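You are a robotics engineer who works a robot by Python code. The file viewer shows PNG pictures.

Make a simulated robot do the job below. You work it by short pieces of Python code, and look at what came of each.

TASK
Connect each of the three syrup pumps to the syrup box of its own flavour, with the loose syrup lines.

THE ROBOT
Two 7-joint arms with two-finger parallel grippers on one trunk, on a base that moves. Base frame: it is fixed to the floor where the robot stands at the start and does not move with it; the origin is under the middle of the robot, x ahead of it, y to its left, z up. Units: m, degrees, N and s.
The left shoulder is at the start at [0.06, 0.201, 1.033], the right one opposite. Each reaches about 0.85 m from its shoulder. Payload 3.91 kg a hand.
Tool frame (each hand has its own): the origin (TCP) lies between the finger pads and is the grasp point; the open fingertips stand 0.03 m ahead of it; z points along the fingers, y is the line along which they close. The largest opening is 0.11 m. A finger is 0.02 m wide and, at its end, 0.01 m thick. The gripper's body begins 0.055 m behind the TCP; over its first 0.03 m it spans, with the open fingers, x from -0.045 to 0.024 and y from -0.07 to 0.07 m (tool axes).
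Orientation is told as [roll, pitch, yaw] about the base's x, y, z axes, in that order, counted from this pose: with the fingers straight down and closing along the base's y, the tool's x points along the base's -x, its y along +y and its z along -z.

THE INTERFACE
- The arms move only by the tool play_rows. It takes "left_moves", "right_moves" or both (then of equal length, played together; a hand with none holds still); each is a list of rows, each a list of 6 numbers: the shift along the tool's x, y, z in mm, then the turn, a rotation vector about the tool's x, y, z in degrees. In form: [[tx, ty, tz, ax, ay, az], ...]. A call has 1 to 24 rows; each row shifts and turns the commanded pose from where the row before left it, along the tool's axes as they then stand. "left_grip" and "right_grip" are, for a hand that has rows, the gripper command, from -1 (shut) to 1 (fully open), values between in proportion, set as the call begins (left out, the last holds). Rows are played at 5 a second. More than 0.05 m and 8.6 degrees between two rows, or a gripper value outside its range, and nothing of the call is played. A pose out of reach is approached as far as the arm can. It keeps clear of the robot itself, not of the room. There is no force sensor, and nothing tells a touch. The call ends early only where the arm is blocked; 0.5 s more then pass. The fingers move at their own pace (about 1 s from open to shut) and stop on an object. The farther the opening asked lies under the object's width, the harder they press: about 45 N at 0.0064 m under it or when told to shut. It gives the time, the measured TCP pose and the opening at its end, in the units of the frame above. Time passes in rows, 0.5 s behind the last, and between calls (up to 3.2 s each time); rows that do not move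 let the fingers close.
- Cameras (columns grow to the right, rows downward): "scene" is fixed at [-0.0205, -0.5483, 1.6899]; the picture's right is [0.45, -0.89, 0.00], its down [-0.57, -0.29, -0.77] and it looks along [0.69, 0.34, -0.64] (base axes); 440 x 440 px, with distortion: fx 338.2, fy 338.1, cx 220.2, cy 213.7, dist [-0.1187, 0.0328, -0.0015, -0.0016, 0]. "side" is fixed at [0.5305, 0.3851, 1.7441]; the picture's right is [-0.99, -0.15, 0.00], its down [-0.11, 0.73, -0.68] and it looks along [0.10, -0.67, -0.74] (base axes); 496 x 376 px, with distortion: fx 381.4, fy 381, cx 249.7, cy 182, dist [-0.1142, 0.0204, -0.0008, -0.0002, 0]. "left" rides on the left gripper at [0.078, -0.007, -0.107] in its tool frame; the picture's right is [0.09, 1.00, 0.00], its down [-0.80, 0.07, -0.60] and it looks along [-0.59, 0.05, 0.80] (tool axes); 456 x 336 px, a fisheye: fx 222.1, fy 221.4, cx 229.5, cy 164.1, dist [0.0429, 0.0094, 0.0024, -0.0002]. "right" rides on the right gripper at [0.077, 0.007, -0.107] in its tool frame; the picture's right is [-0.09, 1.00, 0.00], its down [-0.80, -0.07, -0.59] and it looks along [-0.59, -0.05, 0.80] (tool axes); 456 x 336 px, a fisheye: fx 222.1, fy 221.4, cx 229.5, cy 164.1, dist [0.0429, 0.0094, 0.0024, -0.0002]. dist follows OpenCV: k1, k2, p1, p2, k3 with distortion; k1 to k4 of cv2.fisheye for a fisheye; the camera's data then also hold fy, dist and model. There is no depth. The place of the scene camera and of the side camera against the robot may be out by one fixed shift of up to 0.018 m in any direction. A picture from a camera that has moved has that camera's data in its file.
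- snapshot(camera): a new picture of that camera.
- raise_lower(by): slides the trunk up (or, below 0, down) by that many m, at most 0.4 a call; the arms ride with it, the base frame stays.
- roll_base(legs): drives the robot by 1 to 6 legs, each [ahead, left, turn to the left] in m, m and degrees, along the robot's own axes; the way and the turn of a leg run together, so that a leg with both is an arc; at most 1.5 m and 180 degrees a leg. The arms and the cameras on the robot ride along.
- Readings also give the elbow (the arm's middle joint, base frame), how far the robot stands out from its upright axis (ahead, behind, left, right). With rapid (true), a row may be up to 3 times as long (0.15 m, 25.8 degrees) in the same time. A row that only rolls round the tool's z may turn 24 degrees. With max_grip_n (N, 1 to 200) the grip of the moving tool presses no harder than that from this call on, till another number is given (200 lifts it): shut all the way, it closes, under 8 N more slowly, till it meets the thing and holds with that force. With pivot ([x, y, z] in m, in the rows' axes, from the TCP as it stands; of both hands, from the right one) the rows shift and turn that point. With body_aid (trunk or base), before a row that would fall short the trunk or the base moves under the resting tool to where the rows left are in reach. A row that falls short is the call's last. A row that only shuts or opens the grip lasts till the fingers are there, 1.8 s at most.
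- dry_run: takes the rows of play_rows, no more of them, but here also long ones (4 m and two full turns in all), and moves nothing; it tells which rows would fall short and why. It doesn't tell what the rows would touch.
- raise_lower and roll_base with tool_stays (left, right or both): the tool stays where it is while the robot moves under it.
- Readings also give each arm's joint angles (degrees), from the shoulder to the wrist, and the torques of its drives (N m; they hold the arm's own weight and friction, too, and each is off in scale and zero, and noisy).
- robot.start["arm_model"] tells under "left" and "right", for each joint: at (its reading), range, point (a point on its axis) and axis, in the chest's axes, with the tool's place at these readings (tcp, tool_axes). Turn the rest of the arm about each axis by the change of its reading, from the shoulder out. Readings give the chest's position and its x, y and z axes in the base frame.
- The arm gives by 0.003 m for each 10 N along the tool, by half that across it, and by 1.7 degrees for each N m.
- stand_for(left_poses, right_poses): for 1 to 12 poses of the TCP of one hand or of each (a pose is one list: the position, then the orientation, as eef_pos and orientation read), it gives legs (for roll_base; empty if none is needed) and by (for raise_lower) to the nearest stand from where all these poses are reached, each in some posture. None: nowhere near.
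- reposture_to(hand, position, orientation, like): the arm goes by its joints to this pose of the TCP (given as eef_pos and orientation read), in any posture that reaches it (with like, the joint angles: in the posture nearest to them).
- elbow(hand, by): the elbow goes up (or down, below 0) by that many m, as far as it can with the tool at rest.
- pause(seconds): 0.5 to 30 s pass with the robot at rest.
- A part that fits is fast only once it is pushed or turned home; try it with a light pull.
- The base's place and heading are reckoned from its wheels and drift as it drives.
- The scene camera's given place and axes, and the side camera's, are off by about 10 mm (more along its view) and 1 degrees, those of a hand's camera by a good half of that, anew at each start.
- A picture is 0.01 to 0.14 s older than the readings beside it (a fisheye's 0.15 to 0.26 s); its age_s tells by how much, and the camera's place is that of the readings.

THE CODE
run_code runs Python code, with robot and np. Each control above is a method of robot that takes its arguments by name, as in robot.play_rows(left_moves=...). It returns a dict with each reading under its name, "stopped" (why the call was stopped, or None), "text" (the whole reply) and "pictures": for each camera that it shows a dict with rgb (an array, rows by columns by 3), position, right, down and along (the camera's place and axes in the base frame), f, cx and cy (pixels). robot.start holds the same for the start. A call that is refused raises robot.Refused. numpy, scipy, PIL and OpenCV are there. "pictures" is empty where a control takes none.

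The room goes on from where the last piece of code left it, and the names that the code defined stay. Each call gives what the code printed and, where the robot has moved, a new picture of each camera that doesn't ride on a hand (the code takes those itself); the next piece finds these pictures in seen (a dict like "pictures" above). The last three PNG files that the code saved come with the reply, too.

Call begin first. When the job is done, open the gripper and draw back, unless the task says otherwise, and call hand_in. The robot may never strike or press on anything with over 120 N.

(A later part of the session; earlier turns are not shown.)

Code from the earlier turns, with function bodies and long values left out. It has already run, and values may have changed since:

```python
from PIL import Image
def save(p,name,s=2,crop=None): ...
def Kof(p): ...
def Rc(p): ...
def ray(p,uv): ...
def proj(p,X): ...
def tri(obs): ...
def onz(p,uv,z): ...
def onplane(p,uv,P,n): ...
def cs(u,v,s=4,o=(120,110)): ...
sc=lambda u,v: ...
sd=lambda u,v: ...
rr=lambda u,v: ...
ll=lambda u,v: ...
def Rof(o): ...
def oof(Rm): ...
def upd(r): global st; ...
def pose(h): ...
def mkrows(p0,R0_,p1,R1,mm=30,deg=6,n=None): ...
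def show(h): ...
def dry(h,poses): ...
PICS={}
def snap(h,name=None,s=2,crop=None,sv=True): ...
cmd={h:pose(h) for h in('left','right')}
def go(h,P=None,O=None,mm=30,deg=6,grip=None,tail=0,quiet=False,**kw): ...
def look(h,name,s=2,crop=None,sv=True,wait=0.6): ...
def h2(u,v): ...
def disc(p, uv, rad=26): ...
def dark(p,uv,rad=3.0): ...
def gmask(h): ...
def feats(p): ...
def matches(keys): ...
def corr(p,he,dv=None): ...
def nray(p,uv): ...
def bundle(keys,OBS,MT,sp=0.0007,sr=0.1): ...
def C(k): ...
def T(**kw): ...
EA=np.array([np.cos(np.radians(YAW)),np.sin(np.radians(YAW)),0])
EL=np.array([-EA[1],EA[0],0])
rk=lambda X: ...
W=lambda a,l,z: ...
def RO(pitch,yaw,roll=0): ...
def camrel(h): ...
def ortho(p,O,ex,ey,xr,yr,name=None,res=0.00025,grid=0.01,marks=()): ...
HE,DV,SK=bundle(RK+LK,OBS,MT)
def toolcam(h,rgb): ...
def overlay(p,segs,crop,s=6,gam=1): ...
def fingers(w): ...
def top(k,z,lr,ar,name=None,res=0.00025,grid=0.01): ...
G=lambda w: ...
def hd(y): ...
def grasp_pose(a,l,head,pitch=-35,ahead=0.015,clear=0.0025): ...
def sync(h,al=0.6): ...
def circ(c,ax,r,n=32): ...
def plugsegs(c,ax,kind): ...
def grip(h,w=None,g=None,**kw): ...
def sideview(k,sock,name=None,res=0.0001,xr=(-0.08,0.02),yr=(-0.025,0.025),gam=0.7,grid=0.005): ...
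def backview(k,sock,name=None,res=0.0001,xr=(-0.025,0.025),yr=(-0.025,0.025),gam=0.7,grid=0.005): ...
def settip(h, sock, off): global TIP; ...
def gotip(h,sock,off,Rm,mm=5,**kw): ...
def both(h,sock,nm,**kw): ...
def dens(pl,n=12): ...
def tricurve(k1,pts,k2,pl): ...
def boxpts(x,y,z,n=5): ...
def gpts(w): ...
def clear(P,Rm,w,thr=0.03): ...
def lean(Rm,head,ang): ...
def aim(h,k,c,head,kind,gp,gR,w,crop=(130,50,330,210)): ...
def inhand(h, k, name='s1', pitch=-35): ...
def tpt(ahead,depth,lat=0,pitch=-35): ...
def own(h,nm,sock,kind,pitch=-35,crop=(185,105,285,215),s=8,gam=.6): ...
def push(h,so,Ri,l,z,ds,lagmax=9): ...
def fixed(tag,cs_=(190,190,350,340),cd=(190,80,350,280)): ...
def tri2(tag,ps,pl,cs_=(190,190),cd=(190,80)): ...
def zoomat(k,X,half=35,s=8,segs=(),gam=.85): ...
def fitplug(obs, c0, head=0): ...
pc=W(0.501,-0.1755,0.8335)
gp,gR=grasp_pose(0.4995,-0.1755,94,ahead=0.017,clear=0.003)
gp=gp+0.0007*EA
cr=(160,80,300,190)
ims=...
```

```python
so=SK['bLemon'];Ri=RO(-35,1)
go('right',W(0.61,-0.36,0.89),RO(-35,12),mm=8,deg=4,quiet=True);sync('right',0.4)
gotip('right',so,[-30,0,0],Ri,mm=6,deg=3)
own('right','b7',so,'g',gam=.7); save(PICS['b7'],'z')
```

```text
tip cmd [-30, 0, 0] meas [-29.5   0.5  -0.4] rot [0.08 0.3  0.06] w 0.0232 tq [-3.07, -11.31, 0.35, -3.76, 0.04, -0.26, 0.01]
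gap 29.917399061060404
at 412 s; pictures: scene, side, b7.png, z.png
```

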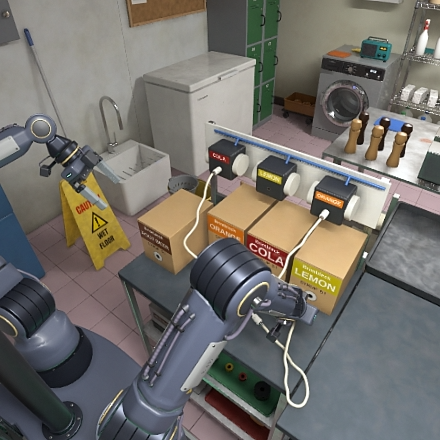

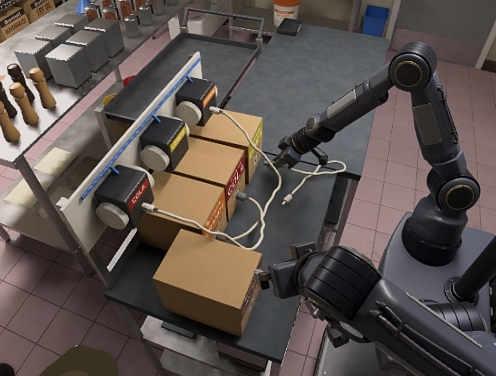

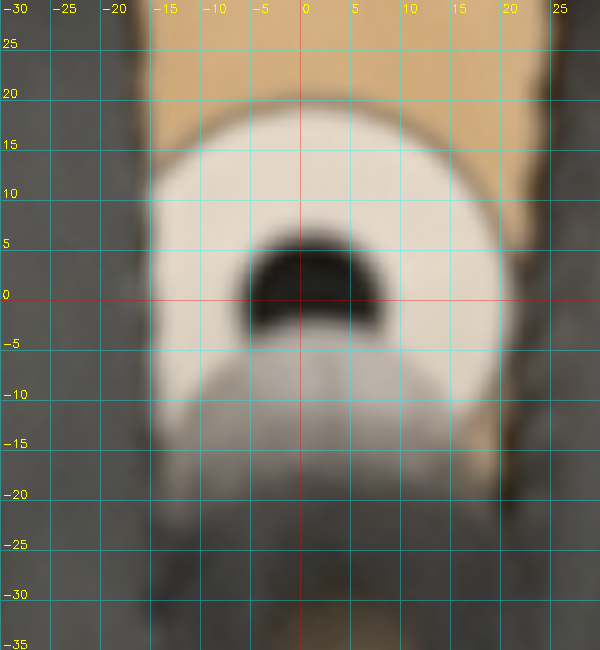

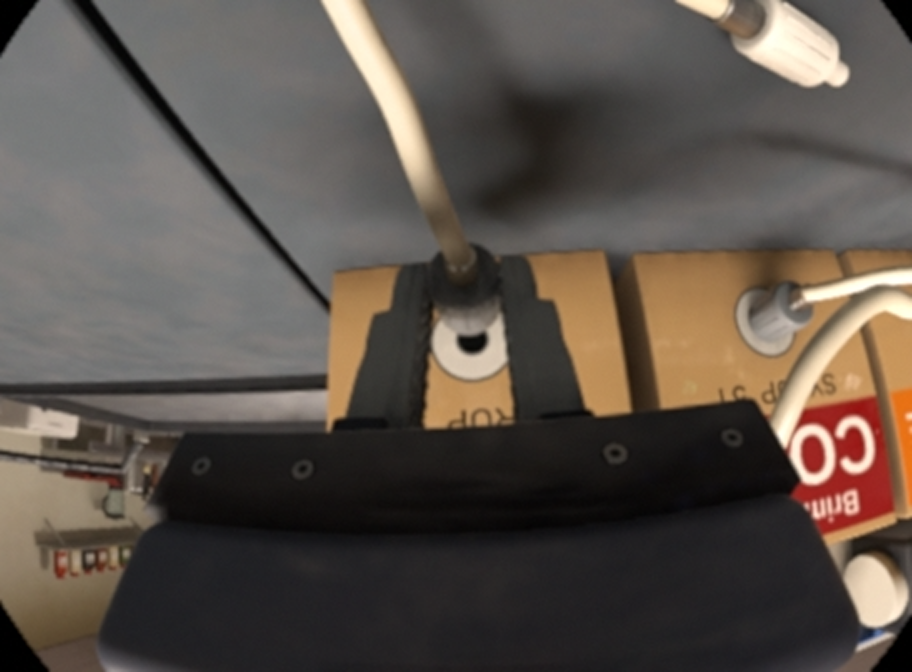

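```python
gotip('right',so,[-3,-0.6,-0.4],Ri,mm=5)
own('right','b8',so,'g',gam=.7);
```

```text
tip cmd [-3, -0.6, -0.4] meas [-2.5 -0.3 -0. ] rot [-0.01  0.3   0.1 ] w 0.0232 tq [-3.27, -11.76, -0.1, -4.09, 0.06, -0.25, -0.01]
gap 2.6202598729089104
at 414 s; pictures: scene, side, b8.png
```

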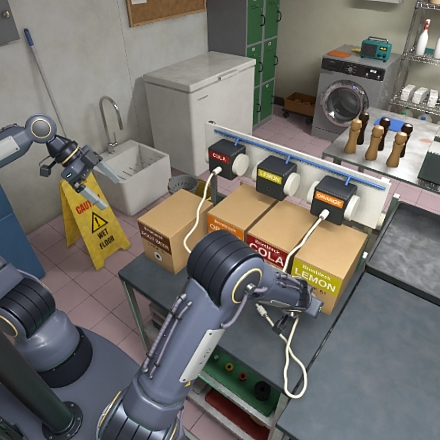

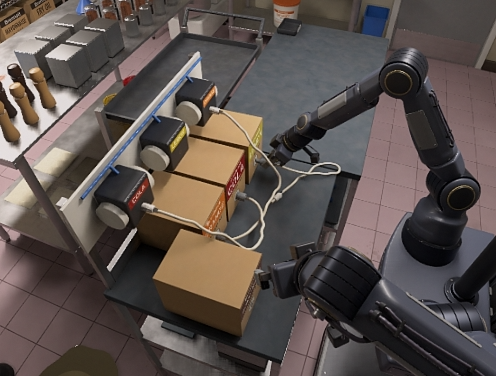

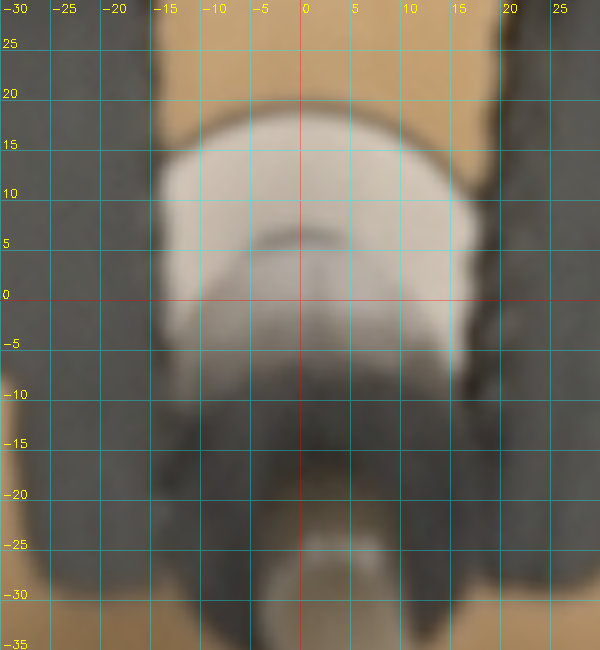

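```python
push('right',so,Ri,-0.7,-0.9,(2,6,9,12,15,18,21),lagmax=7.5)
own('right','b9',so,'g',gam=.7);
```

```text
tip cmd [2, -0.7, -0.9] meas [ 1.  -2.1 -1.5] rot [0.07 0.7  0.26] w 0.0232 tq [-4.19, -12.38, -0.17, -6.8, 0.15, -0.71, 0.04]
tip cmd [6, -0.7, -0.9] meas [ 1.  -2.2 -1.8] rot [-0.1   0.7   0.14] w 0.0232 tq [-4.32, -11.9, 0.44, -8.49, 0.37, -0.98, 0.0]
tip cmd [9, -0.7, -0.9] meas [ 1.1 -2.2 -2. ] rot [0.15 1.   0.21] w 0.0232 tq [-4.69, -11.49, 0.34, -10.2, 0.38, -1.34, 0.04]
lag 7.943103165988522
gap -1.0657907554197679
at 418 s; pictures: scene, side, b9.png
```

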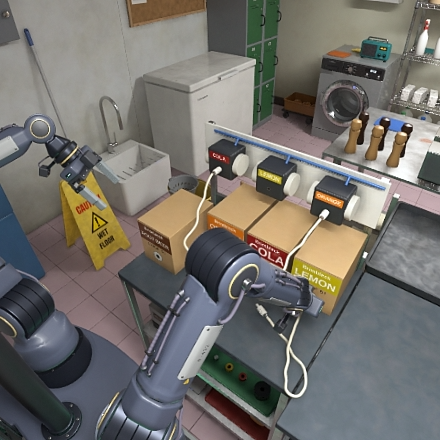

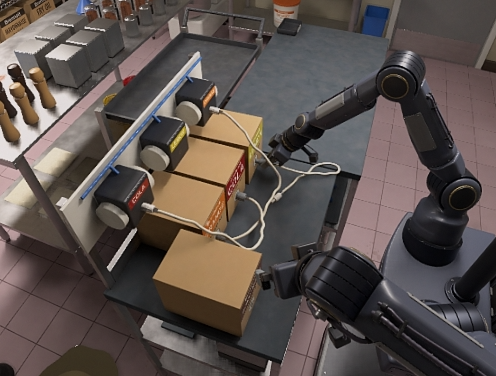

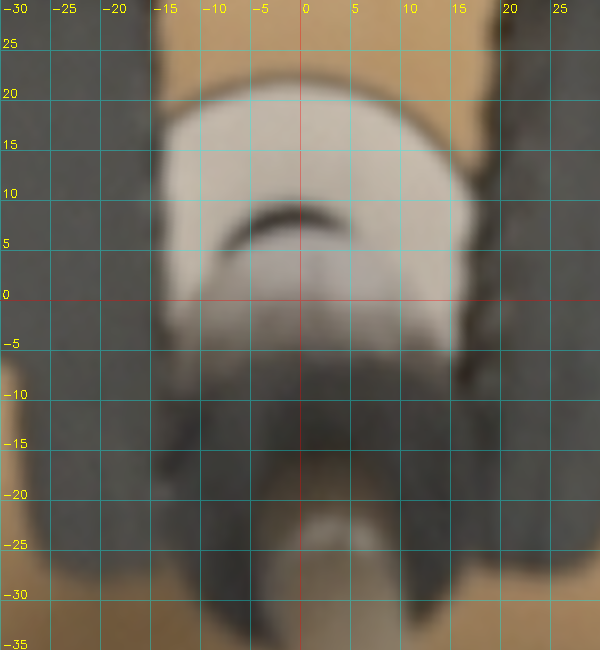

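```python
gotip('right',so,[-3,-0.7,-0.9],Ri,mm=3)
gotip('right',so,[-1.5,0,0.2],Ri,mm=2,tail=1)
own('right','b10',so,'g',gam=.7);
```

```text
tip cmd [-3, -0.7, -0.9] meas [-3.5  0.6 -1.4] rot [-0.08 -0.    0.14] w 0.0232 tq [-3.39, -11.81, -0.11, -4.03, 0.09, -0.25, 0.02]
tip cmd [-1.5, 0, 0.2] meas [-2.4  0.2 -1.1] rot [-0.08 -0.    0.14] w 0.0232 tq [-3.82, -11.79, -0.43, -4.38, 0.04, -0.16, 0.08]
gap 2.2374161264417
at 420 s; pictures: scene, side, b10.png
```

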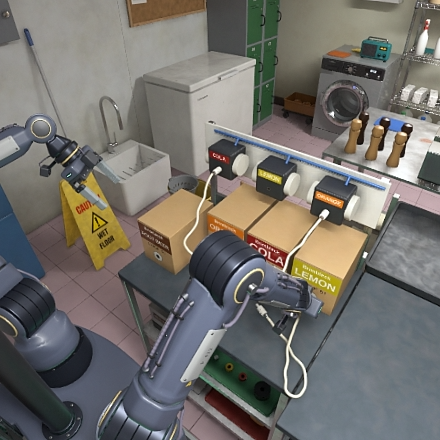

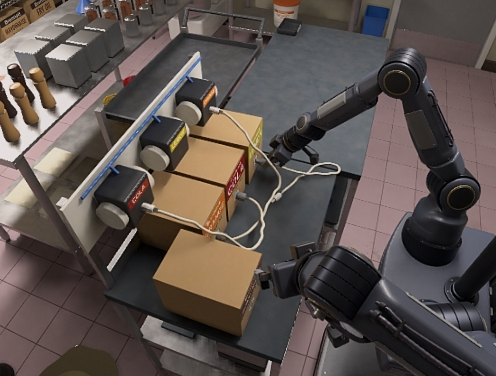

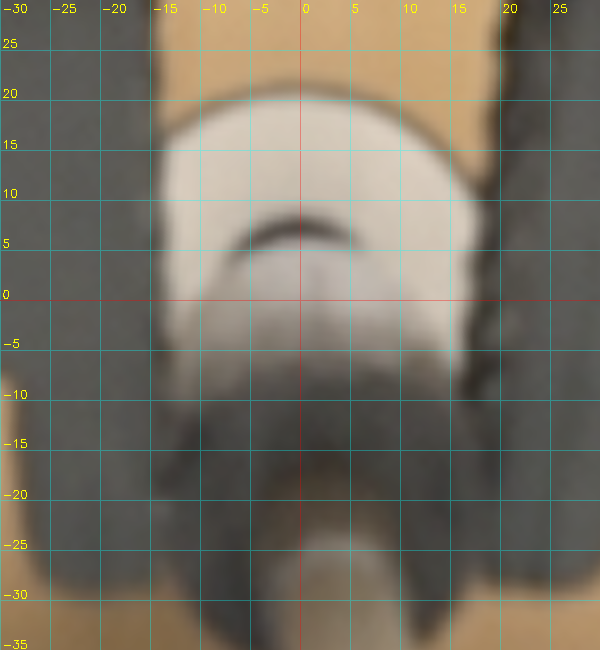

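```python
gotip('right',so,[-1.5,0.2,1.3],Ri,mm=2,tail=1)
own('right','b11',so,'g',gam=.7)
push('right',so,Ri,0.2,1.1,(2,5),lagmax=3)
own('right','b12',so,'g',gam=.7);
```

```text
tip cmd [-1.5, 0.2, 1.3] meas [-2.2 -0.7  0.7] rot [-0.08 -0.    0.14] w 0.0232 tq [-3.59, -11.34, -0.28, -4.41, 0.08, -0.25, 0.03]
gap 2.2461471962286716
tip cmd [2, 0.2, 1.1] meas [ 2.8 -0.2  0.9] rot [-0.08 -0.    0.14] w 0.0232 tq [-3.59, -11.22, -0.12, -4.31, 0.07, -0.26, 0.0]
tip cmd [5, 0.2, 1.1] meas [3.6 0.2 0.4] rot [-0.16 -0.   -0.11] w 0.0232 tq [-4.39, -10.47, 0.22, -4.55, 0.03, 0.04, 0.03]
gap -3.7457363058015622
at 423 s; pictures: scene, side, b11.png, b12.png
```

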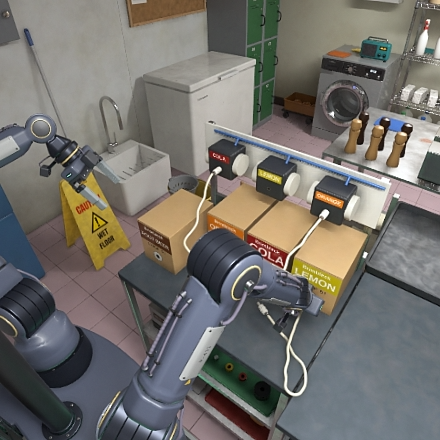

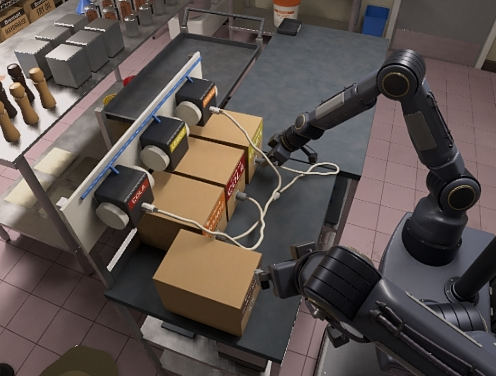

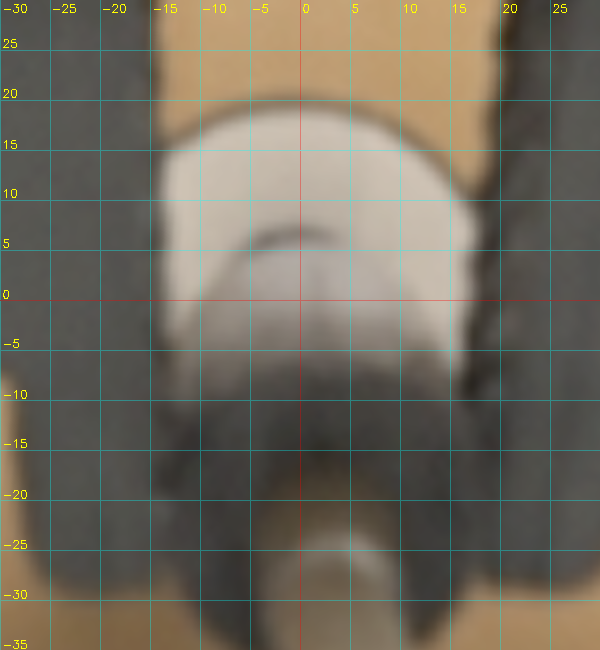

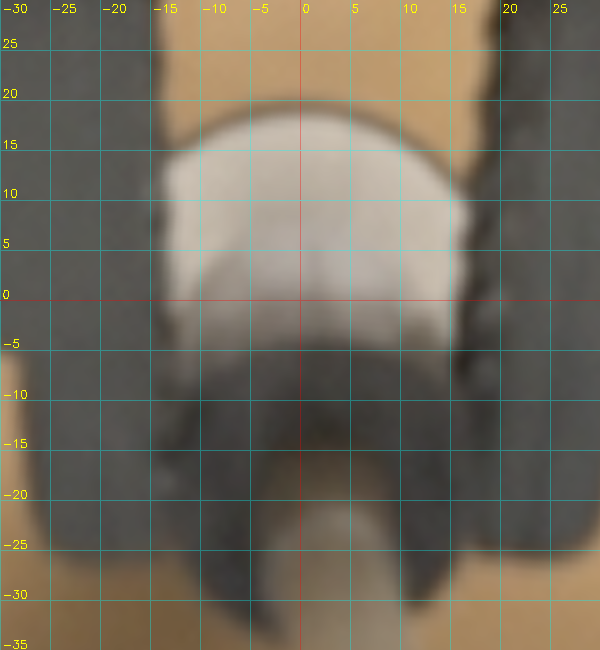

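```python
push('right',so,Ri,0.1,0.7,(8,11,14,17,20,23),lagmax=8)
own('right','b13',so,'g',gam=.7);
```

```text
tip cmd [8, 0.1, 0.7] meas [4.6 0.1 0.5] rot [-0.16 -0.   -0.11] w 0.0232 tq [-4.25, -9.62, 0.43, -4.97, 0.05, 0.03, 0.03]
tip cmd [11, 0.1, 0.7] meas [7.7 0.5 0. ] rot [-0.24 -0.1  -0.17] w 0.0232 tq [-4.32, -9.58, 0.38, -5.06, 0.05, -0.06, 0.03]
tip cmd [14, 0.1, 0.7] meas [ 8.6 -0.1 -0.8] rot [-0.01  0.3   0.1 ] w 0.0232 tq [-4.64, -10.65, 0.38, -6.85, 0.18, -0.46, 0.03]
tip cmd [17, 0.1, 0.7] meas [10.9  0.6  0.4] rot [-0.09  0.4  -0.16] w 0.0232 tq [-4.83, -10.52, 1.2, -8.0, 0.4, -0.7, 0.03]
tip cmd [20, 0.1, 0.7] meas [14.5 -0.2  0.2] rot [-0.09  0.3  -0.06] w 0.0232 tq [-4.83, -10.41, 0.41, -7.27, 0.24, -0.53, 0.05]
tip cmd [23, 0.1, 0.7] meas [14.7 -0.   0.1] rot [0.08 0.4  0.06] w 0.0232 tq [-4.95, -10.66, 0.55, -9.22, 0.34, -0.97, 0.03]
lag 8.309608525286029
gap -14.78466391862954
at 429 s; pictures: scene, side, b13.png
```

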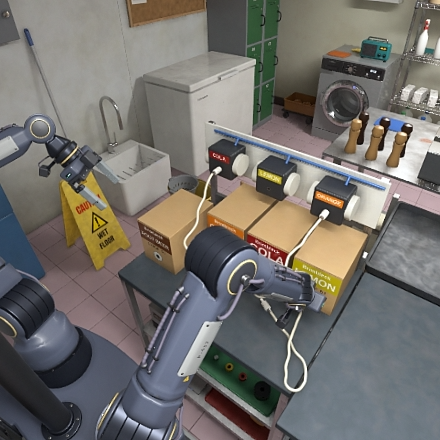

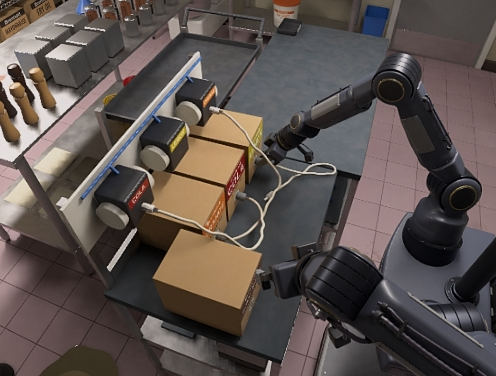

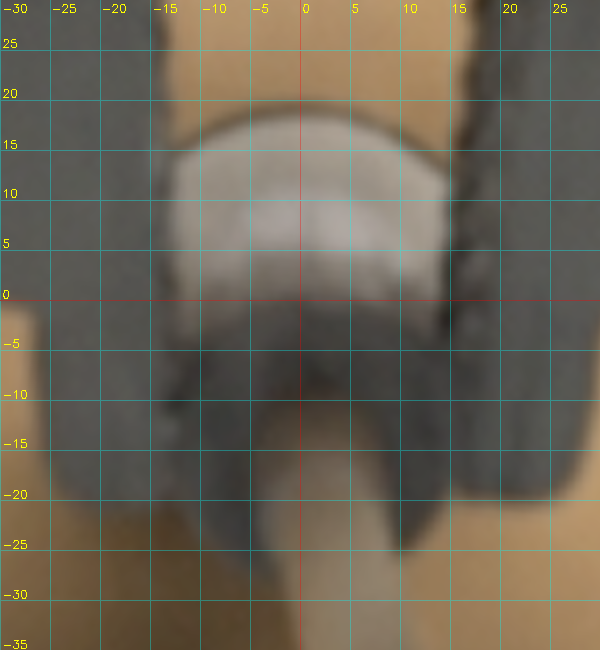

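```python
gotip('right',so,[15,0.1,0.5],Ri,mm=2)
gotip('right',so,[10,0.1,0.5],Ri,mm=1.5,tail=2)
gotip('right',so,[20,0.1,0.5],Ri,mm=2)
gotip('right',so,[14.5,0.1,0.5],Ri,mm=2)
grip('right',0.04)
c,Rm=cmd['right']
go('right',c-0.03*Rm[:,2]+[0,0,0.008],mm=8,quiet=True)
go('right',c-0.09*Rm[:,2]+[0,0,0.03]-0.01*EL,mm=15,quiet=True)
go('right',W(0.56,-0.34,0.98),RO(-12,45),mm=15,grip=G(0.07))
look('right','b14')
top('b14',0.831,(-0.4,-0.16),(0.50,0.74),'t1',res=0.00025,grid=0.02)
fixed('b14',(200,230,360,410),(200,110,380,270))
```

```text
tip cmd [15, 0.1, 0.5] meas [14.7 -0.2  0.1] rot [-0.08 -0.   -0.16] w 0.0232 tq [-3.6, -10.38, 0.57, -3.4, 0.1, 0.13, -0.05]
tip cmd [10, 0.1, 0.5] meas [13.9  0.   0.8] rot [-0.24 -0.5  -0.07] w 0.0232 tq [-3.17, -11.09, -0.35, 0.05, -0.16, 0.76, -0.03]
tip cmd [20, 0.1, 0.5] meas [14.2  0.2  0.8] rot [-0.17  0.2   0.09] w 0.0232 tq [-4.86, -9.9, 0.71, -7.03, 0.22, -0.32, 0.02]
tip cmd [14.5, 0.1, 0.5] meas [14.3  0.1  0.7] rot [-0.16 -0.1   0.19] w 0.0232 tq [-3.17, -10.4, -0.03, -3.31, 0.1, -0.05, -0.01]
right pos [ 0.6132 -0.4883  0.8851] ori [-0.2, -35.0, -9.7] w 0.04 q [-16.1, 42.4, -35.5, 98.5, 57.8, 11.4, -65.5] el [0.3105, -0.3739, 1.2894] t 434.5
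err mm [ 0.6 -0.6 -2.1] deg [ 0.01 -0.36  0.06] right pos [ 0.4854 -0.4412  0.9779] ori [-0.2, -12.3, 34.1] w 0.0701 q [-40.6, 27.9, -59.8, 102.7, 19.2, 52.0, -71.1] el [0.2174, -0.3386, 1.3494] t 439.7
at 440 s; pictures: scene, side, t1.png, b14scene.png, b14side.png
```

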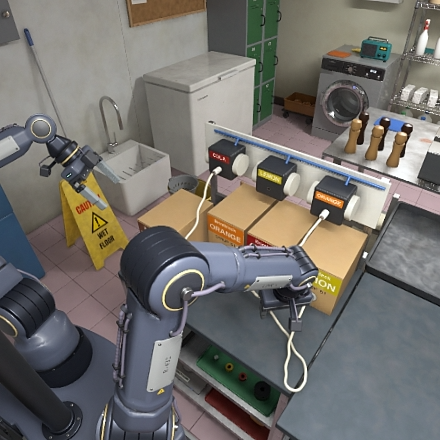

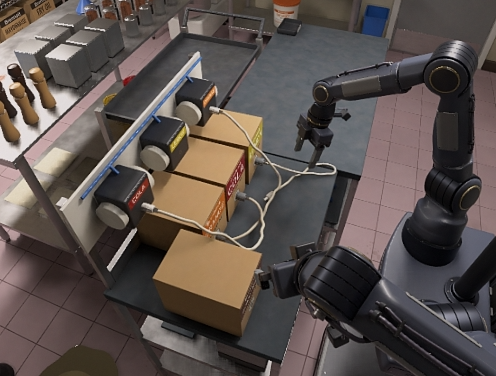

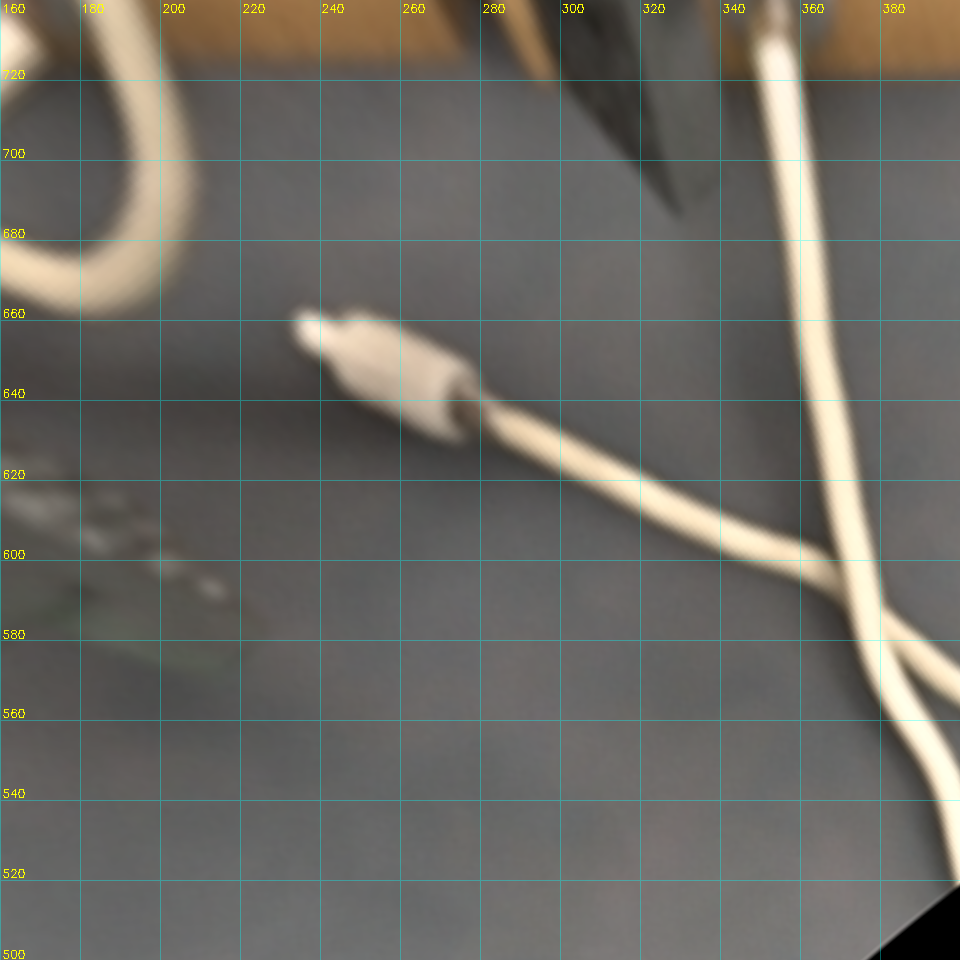

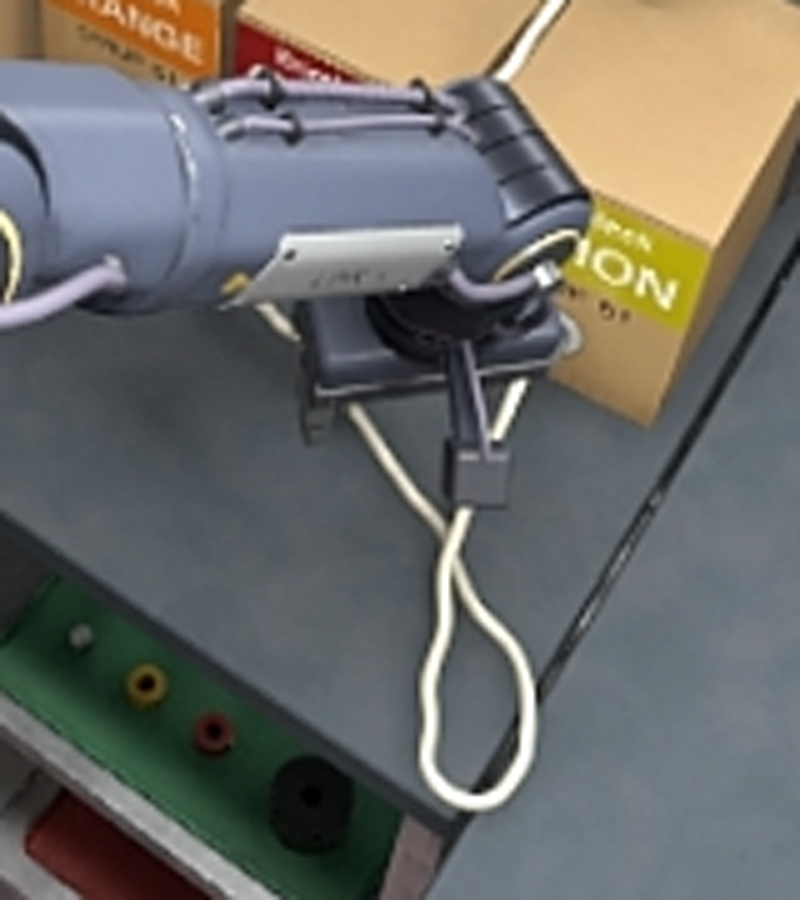

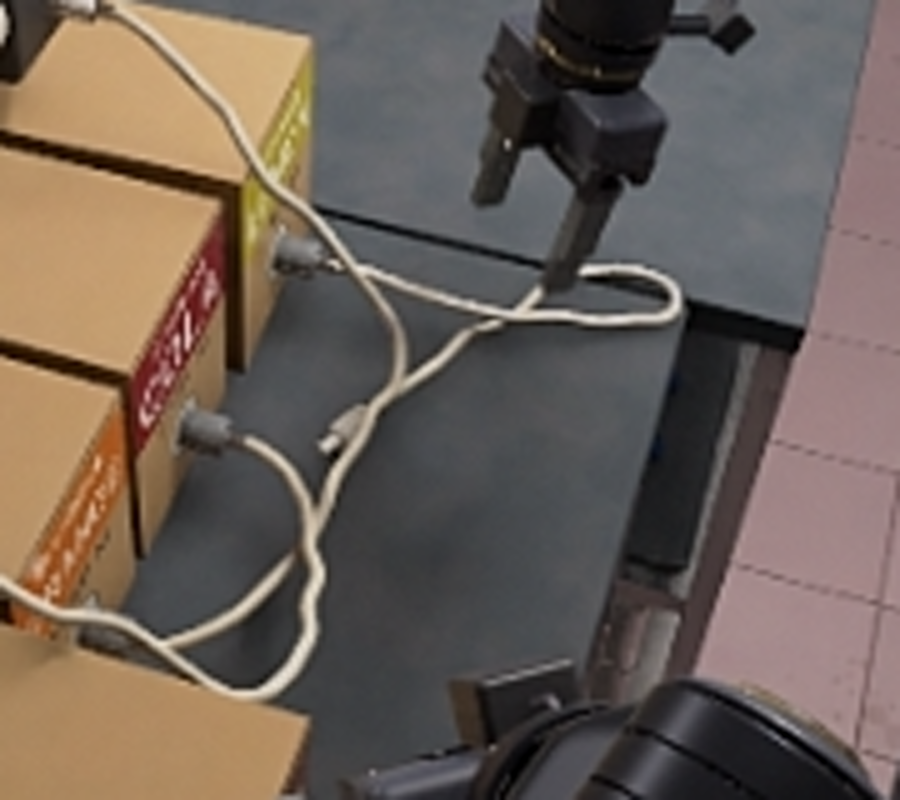

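```python
save(PICS['b14'],'b14')
go('right',W(0.54,-0.33,0.91),RO(-35,40),mm=15)
look('right','b15')
```

```text
err mm [ 0.8 -1.8 -2.2] deg [ 0.   0.  -0.2] right pos [ 0.4679 -0.4288  0.9078] ori [0.0, -35.0, 28.8] w 0.0701 q [-10.1, 21.6, -34.1, 121.5, 58.5, 28.5, -114.3] el [0.2053, -0.4197, 1.3354] t 441.7
at 442 s; pictures: scene, side, b14.png, b15.png
```

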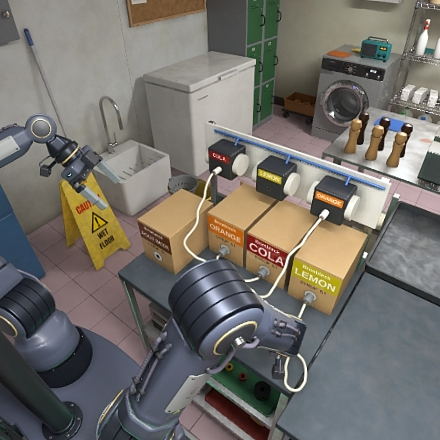

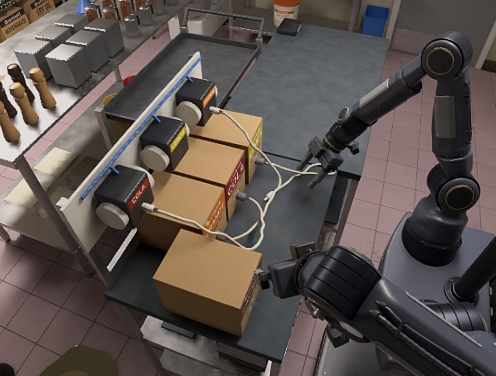

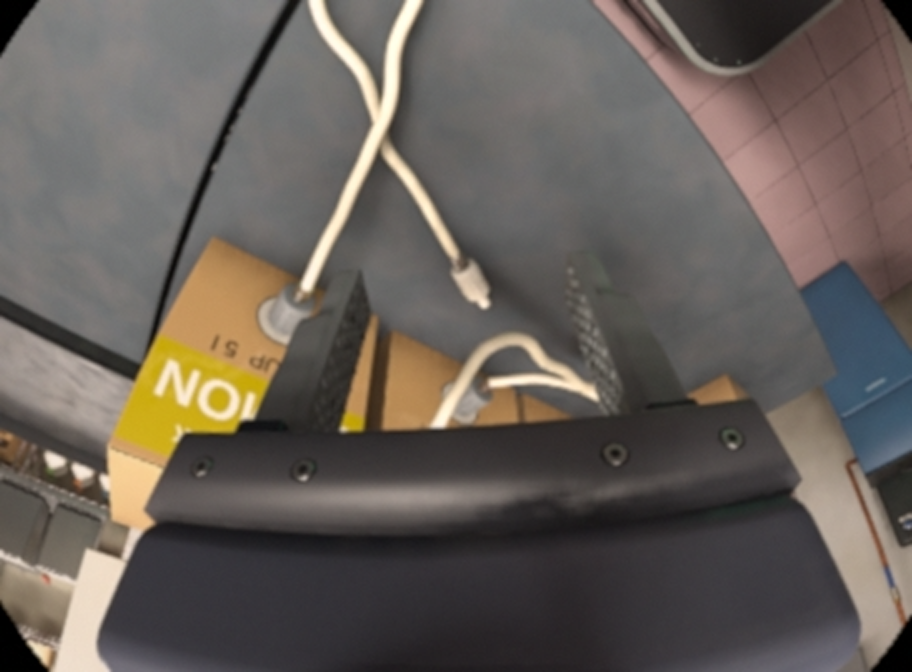

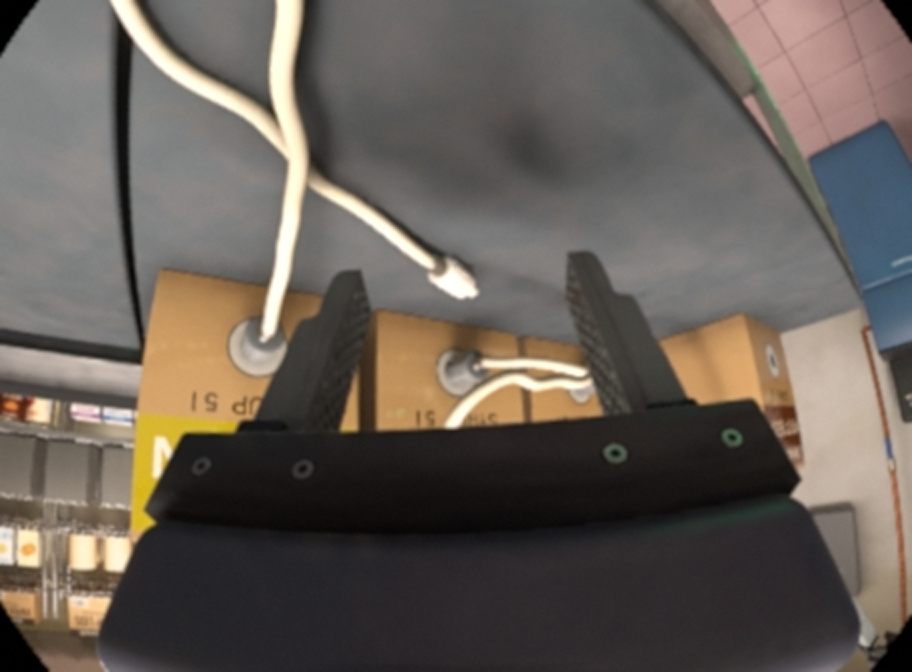

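```python
HA=np.array(tricurve('b14',[(440,422),(455,393),(470,367),(490,347),(515,340),(535,352),(550,368),(580,385)],'b15',[(440,440),(452,424),(466,406),(490,389),(515,378),(535,384),(560,385),(590,381)]))
gp,gR=grasp_pose(0.647,-0.260,63,ahead=0.015,clear=0.002)
print(clear(gp,gR,0.03))
for X in HA: print(np.round((X-gp)@gR*1000))
```

```text
(440, 422) [ 0.684  -0.2532  0.9264] [[2.8, 0.5], [-2.8, -0.3]]
(455, 393) [ 0.6483 -0.2732  0.9299] [[0.8, 0.2], [-0.9, -0.1]]
(470, 367) [ 0.6273 -0.2813  0.9272] [[-0.0, -0.0], [0.0, -0.0]]
(490, 347) [ 0.6194 -0.2732  0.9146] [[0.1, 0.0], [-0.1, -0.0]]
(515, 340) [ 0.6142 -0.258   0.9051] [[0.0, -0.0], [-0.0, -0.0]]
(535, 352) [ 0.6196 -0.2342  0.8988] [[0.1, 0.0], [-0.1, -0.0]]
(550, 368) [ 0.6251 -0.2142  0.8989] [[-0.1, -0.0], [0.0, -0.0]]
(580, 385) [ 0.6285 -0.1762  0.8949] [[0.2, 0.0], [-0.2, -0.1]]
[('finger', 'table', 2.0)]
[-73. -30. -38.]
[-47.  -7. -60.]
[-32.   8. -67.]
[-27.  19. -55.]
[-31.  30. -41.]
[-47.  36. -22.]
[-63.  40. -11.]
[-90.  54.  13.]
at 442 s; pictures: none, as the robot has not moved
```

```python
pc=W(0.647,-0.260,0.831)
gp,gR=grasp_pose(0.647,-0.260,63,pitch=-38,ahead=0.018,clear=0.002)
print(clear(gp,gR,0.034))
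go('right',gp-0.06*hd(63)+[0,0,0.04],gR,mm=10,deg=4,grip=G(0.034));sync('right',0.6)
go('right',gp-0.02*hd(63)+[0,0,0.022],gR,mm=8)
look('right','b16',sv=False)
aim('right','b16',pc,63,'w',gp,gR,0.034)
```

```text
[('finger', 'table', 2.0)]
err mm [-1.5 -0.2 -3.6] deg [0.1  0.12 0.12] right pos [ 0.536  -0.4403  0.8897] ori [0.2, -38.0, 52.0] w 0.0343 q [-2.0, 37.2, -30.2, 98.4, 51.3, 50.4, -122.5] el [0.2846, -0.4312, 1.2899] t 444.3
err mm [ 2.2 -0.4  0.9] deg [0.02 0.19 0.12] right pos [ 0.5643 -0.409   0.8762] ori [0.2, -37.9, 52.0] w 0.0343 q [-4.2, 41.0, -27.3, 96.9, 53.6, 46.3, -120.4] el [0.3079, -0.4227, 1.2785] t 445.9
at 446 s; pictures: scene, side, z.png
```

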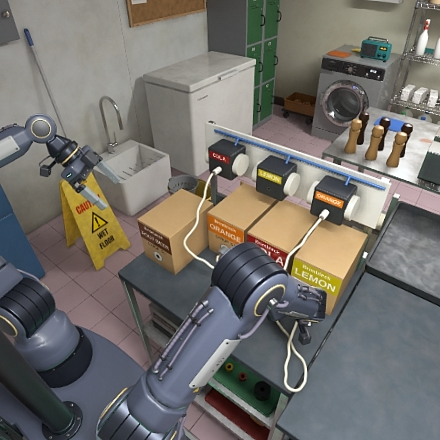

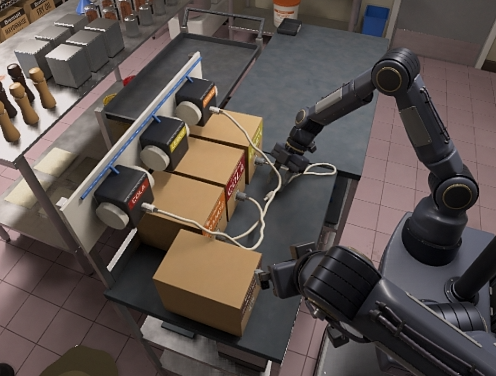

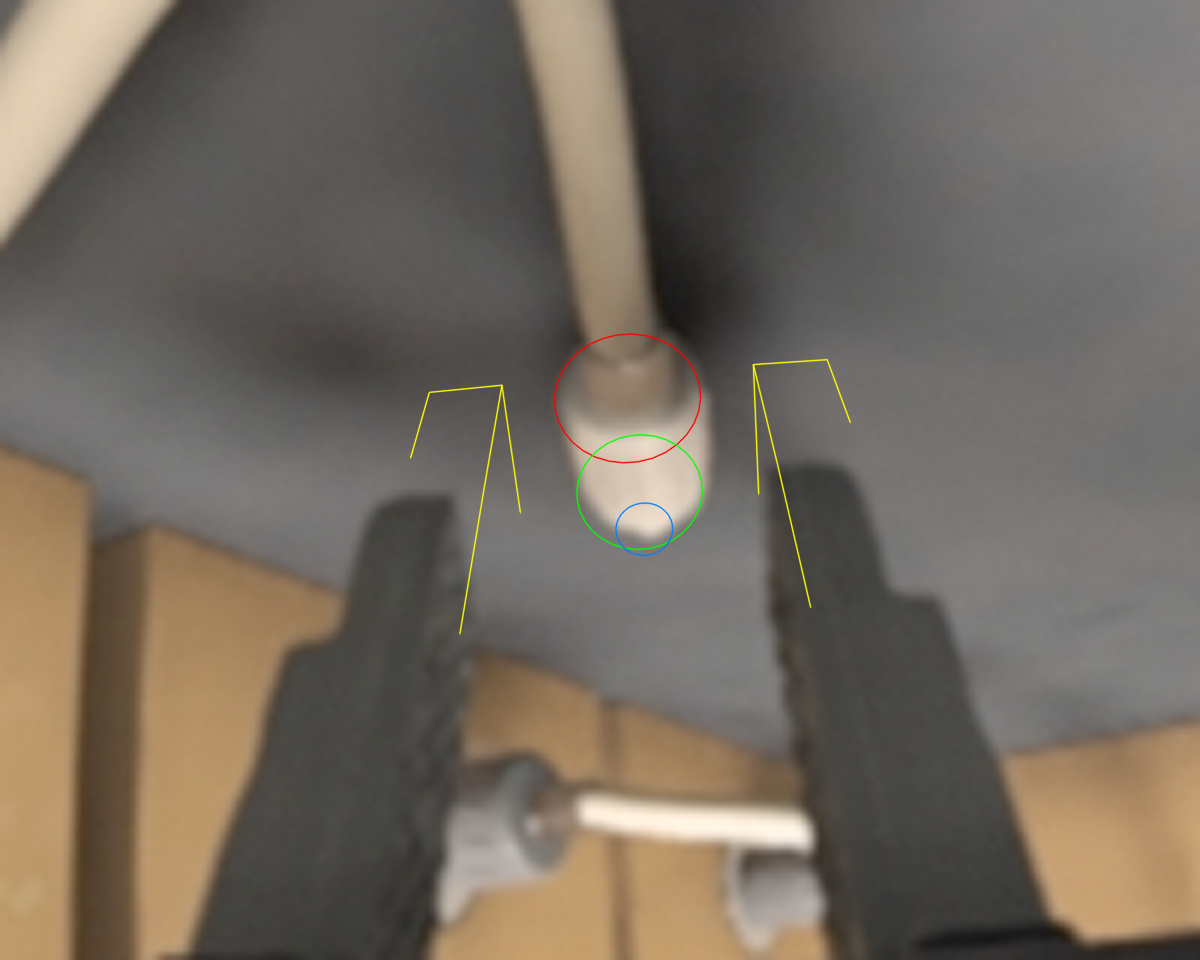

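```python
sync('right',0.4)
gp=gp+0.0008*hd(153)-0.001*hd(63)
go('right',gp+[0,0,0.012],gR,mm=6,quiet=True)
go('right',gp,gR,mm=4)
look('right','b17',sv=False)
grip('right',g=-1)
look('right','b18',sv=False)
go('right',gp+[0,0,0.015]-0.02*hd(40),gR,mm=6,quiet=True)
go('right',W(0.565,-0.285,0.885),RO(-38,60),mm=8)
look('right','b19',sv=False)
cr=(160,80,300,220)
Image.fromarray(np.hstack([overlay(C(k),[],cr,3,.75) for k in('b17','b18','b19')])).save('z.png')
fixed('b19',(200,230,360,430),(200,110,380,270))
```

```text
err mm [ 0.3 -0.3  1.4] deg [0.1  0.12 0.22] right pos [ 0.5735 -0.3935  0.8547] ori [0.2, -38.0, 52.1] w 0.0343 q [-4.4, 44.6, -25.8, 96.5, 57.1, 43.6, -122.6] el [0.3218, -0.4176, 1.2647] t 448.7
right pos [ 0.5739 -0.3941  0.8537] ori [0.2, -37.9, 51.9] w 0.0158 q [-4.5, 44.6, -25.9, 96.5, 57.0, 43.7, -122.4] el [0.3223, -0.4192, 1.2674] t 450.3
err mm [0.4 2.6 0. ] deg [0.1  0.12 0.12] right pos [ 0.5006 -0.385   0.885 ] ori [0.2, -38.0, 49.0] w 0.0158 q [-6.2, 31.4, -27.5, 113.4, 57.7, 38.6, -126.3] el [0.2567, -0.4224, 1.3115] t 454.3
at 456 s; pictures: scene, side, z.png, b19scene.png, b19side.png
```

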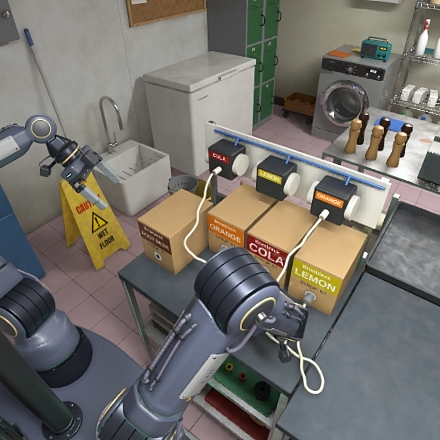

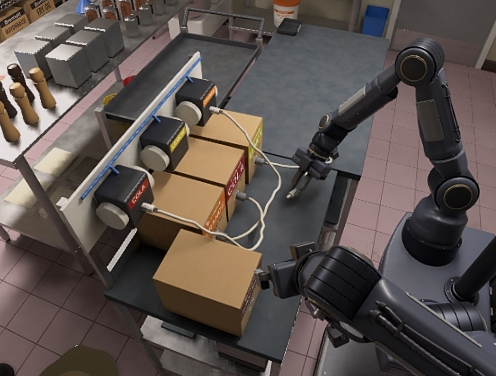

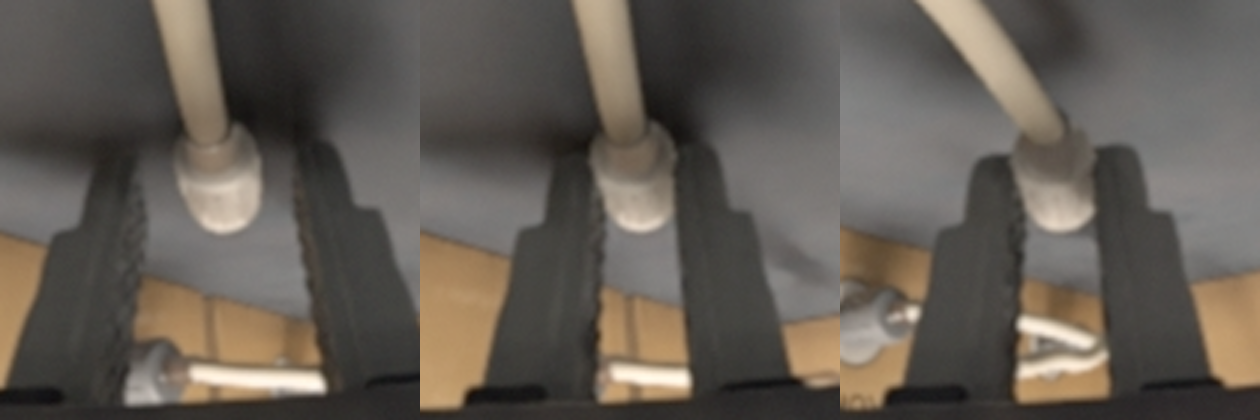

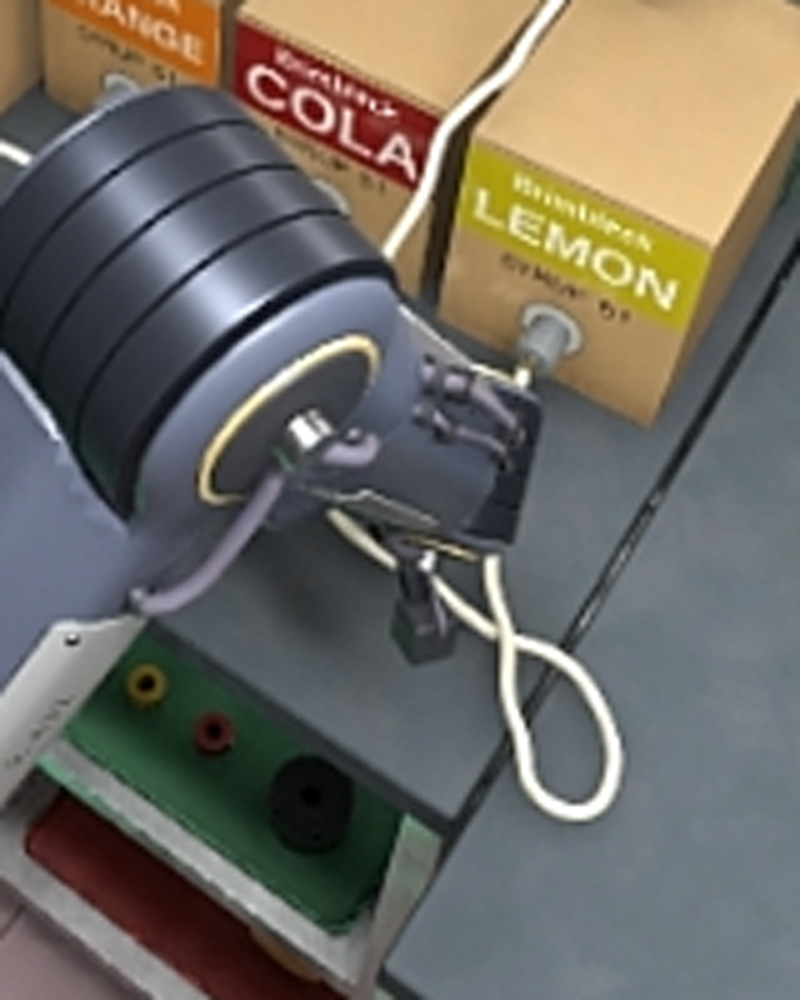

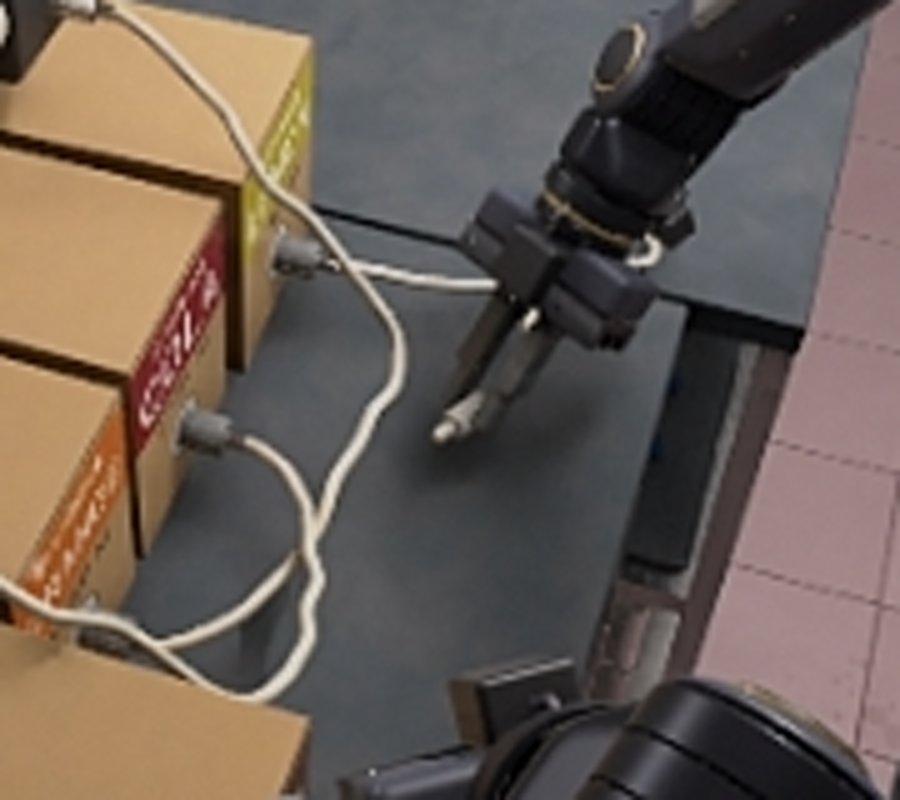

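```python
go('right',W(0.555,-0.25,0.97),RO(-38,50),mm=10,quiet=True)
go('right',W(0.57,-0.19,1.04),RO(-38,30),mm=10,deg=3)
look('left','b20l')
fixed('b20',(200,230,360,430),(200,110,380,270))
```

```text
err mm [-1.1  0.5  0.8] deg [-0.17  0.26 -0.16] right pos [ 0.5222 -0.2948  1.0408] ori [-0.1, -37.7, 18.9] w 0.0156 q [-66.7, 17.5, -58.7, 115.8, 21.5, 24.3, -39.8] el [0.1347, -0.3388, 1.3679] t 463.8
at 466 s; pictures: scene, side, b20l.png, b20scene.png, b20side.png
```

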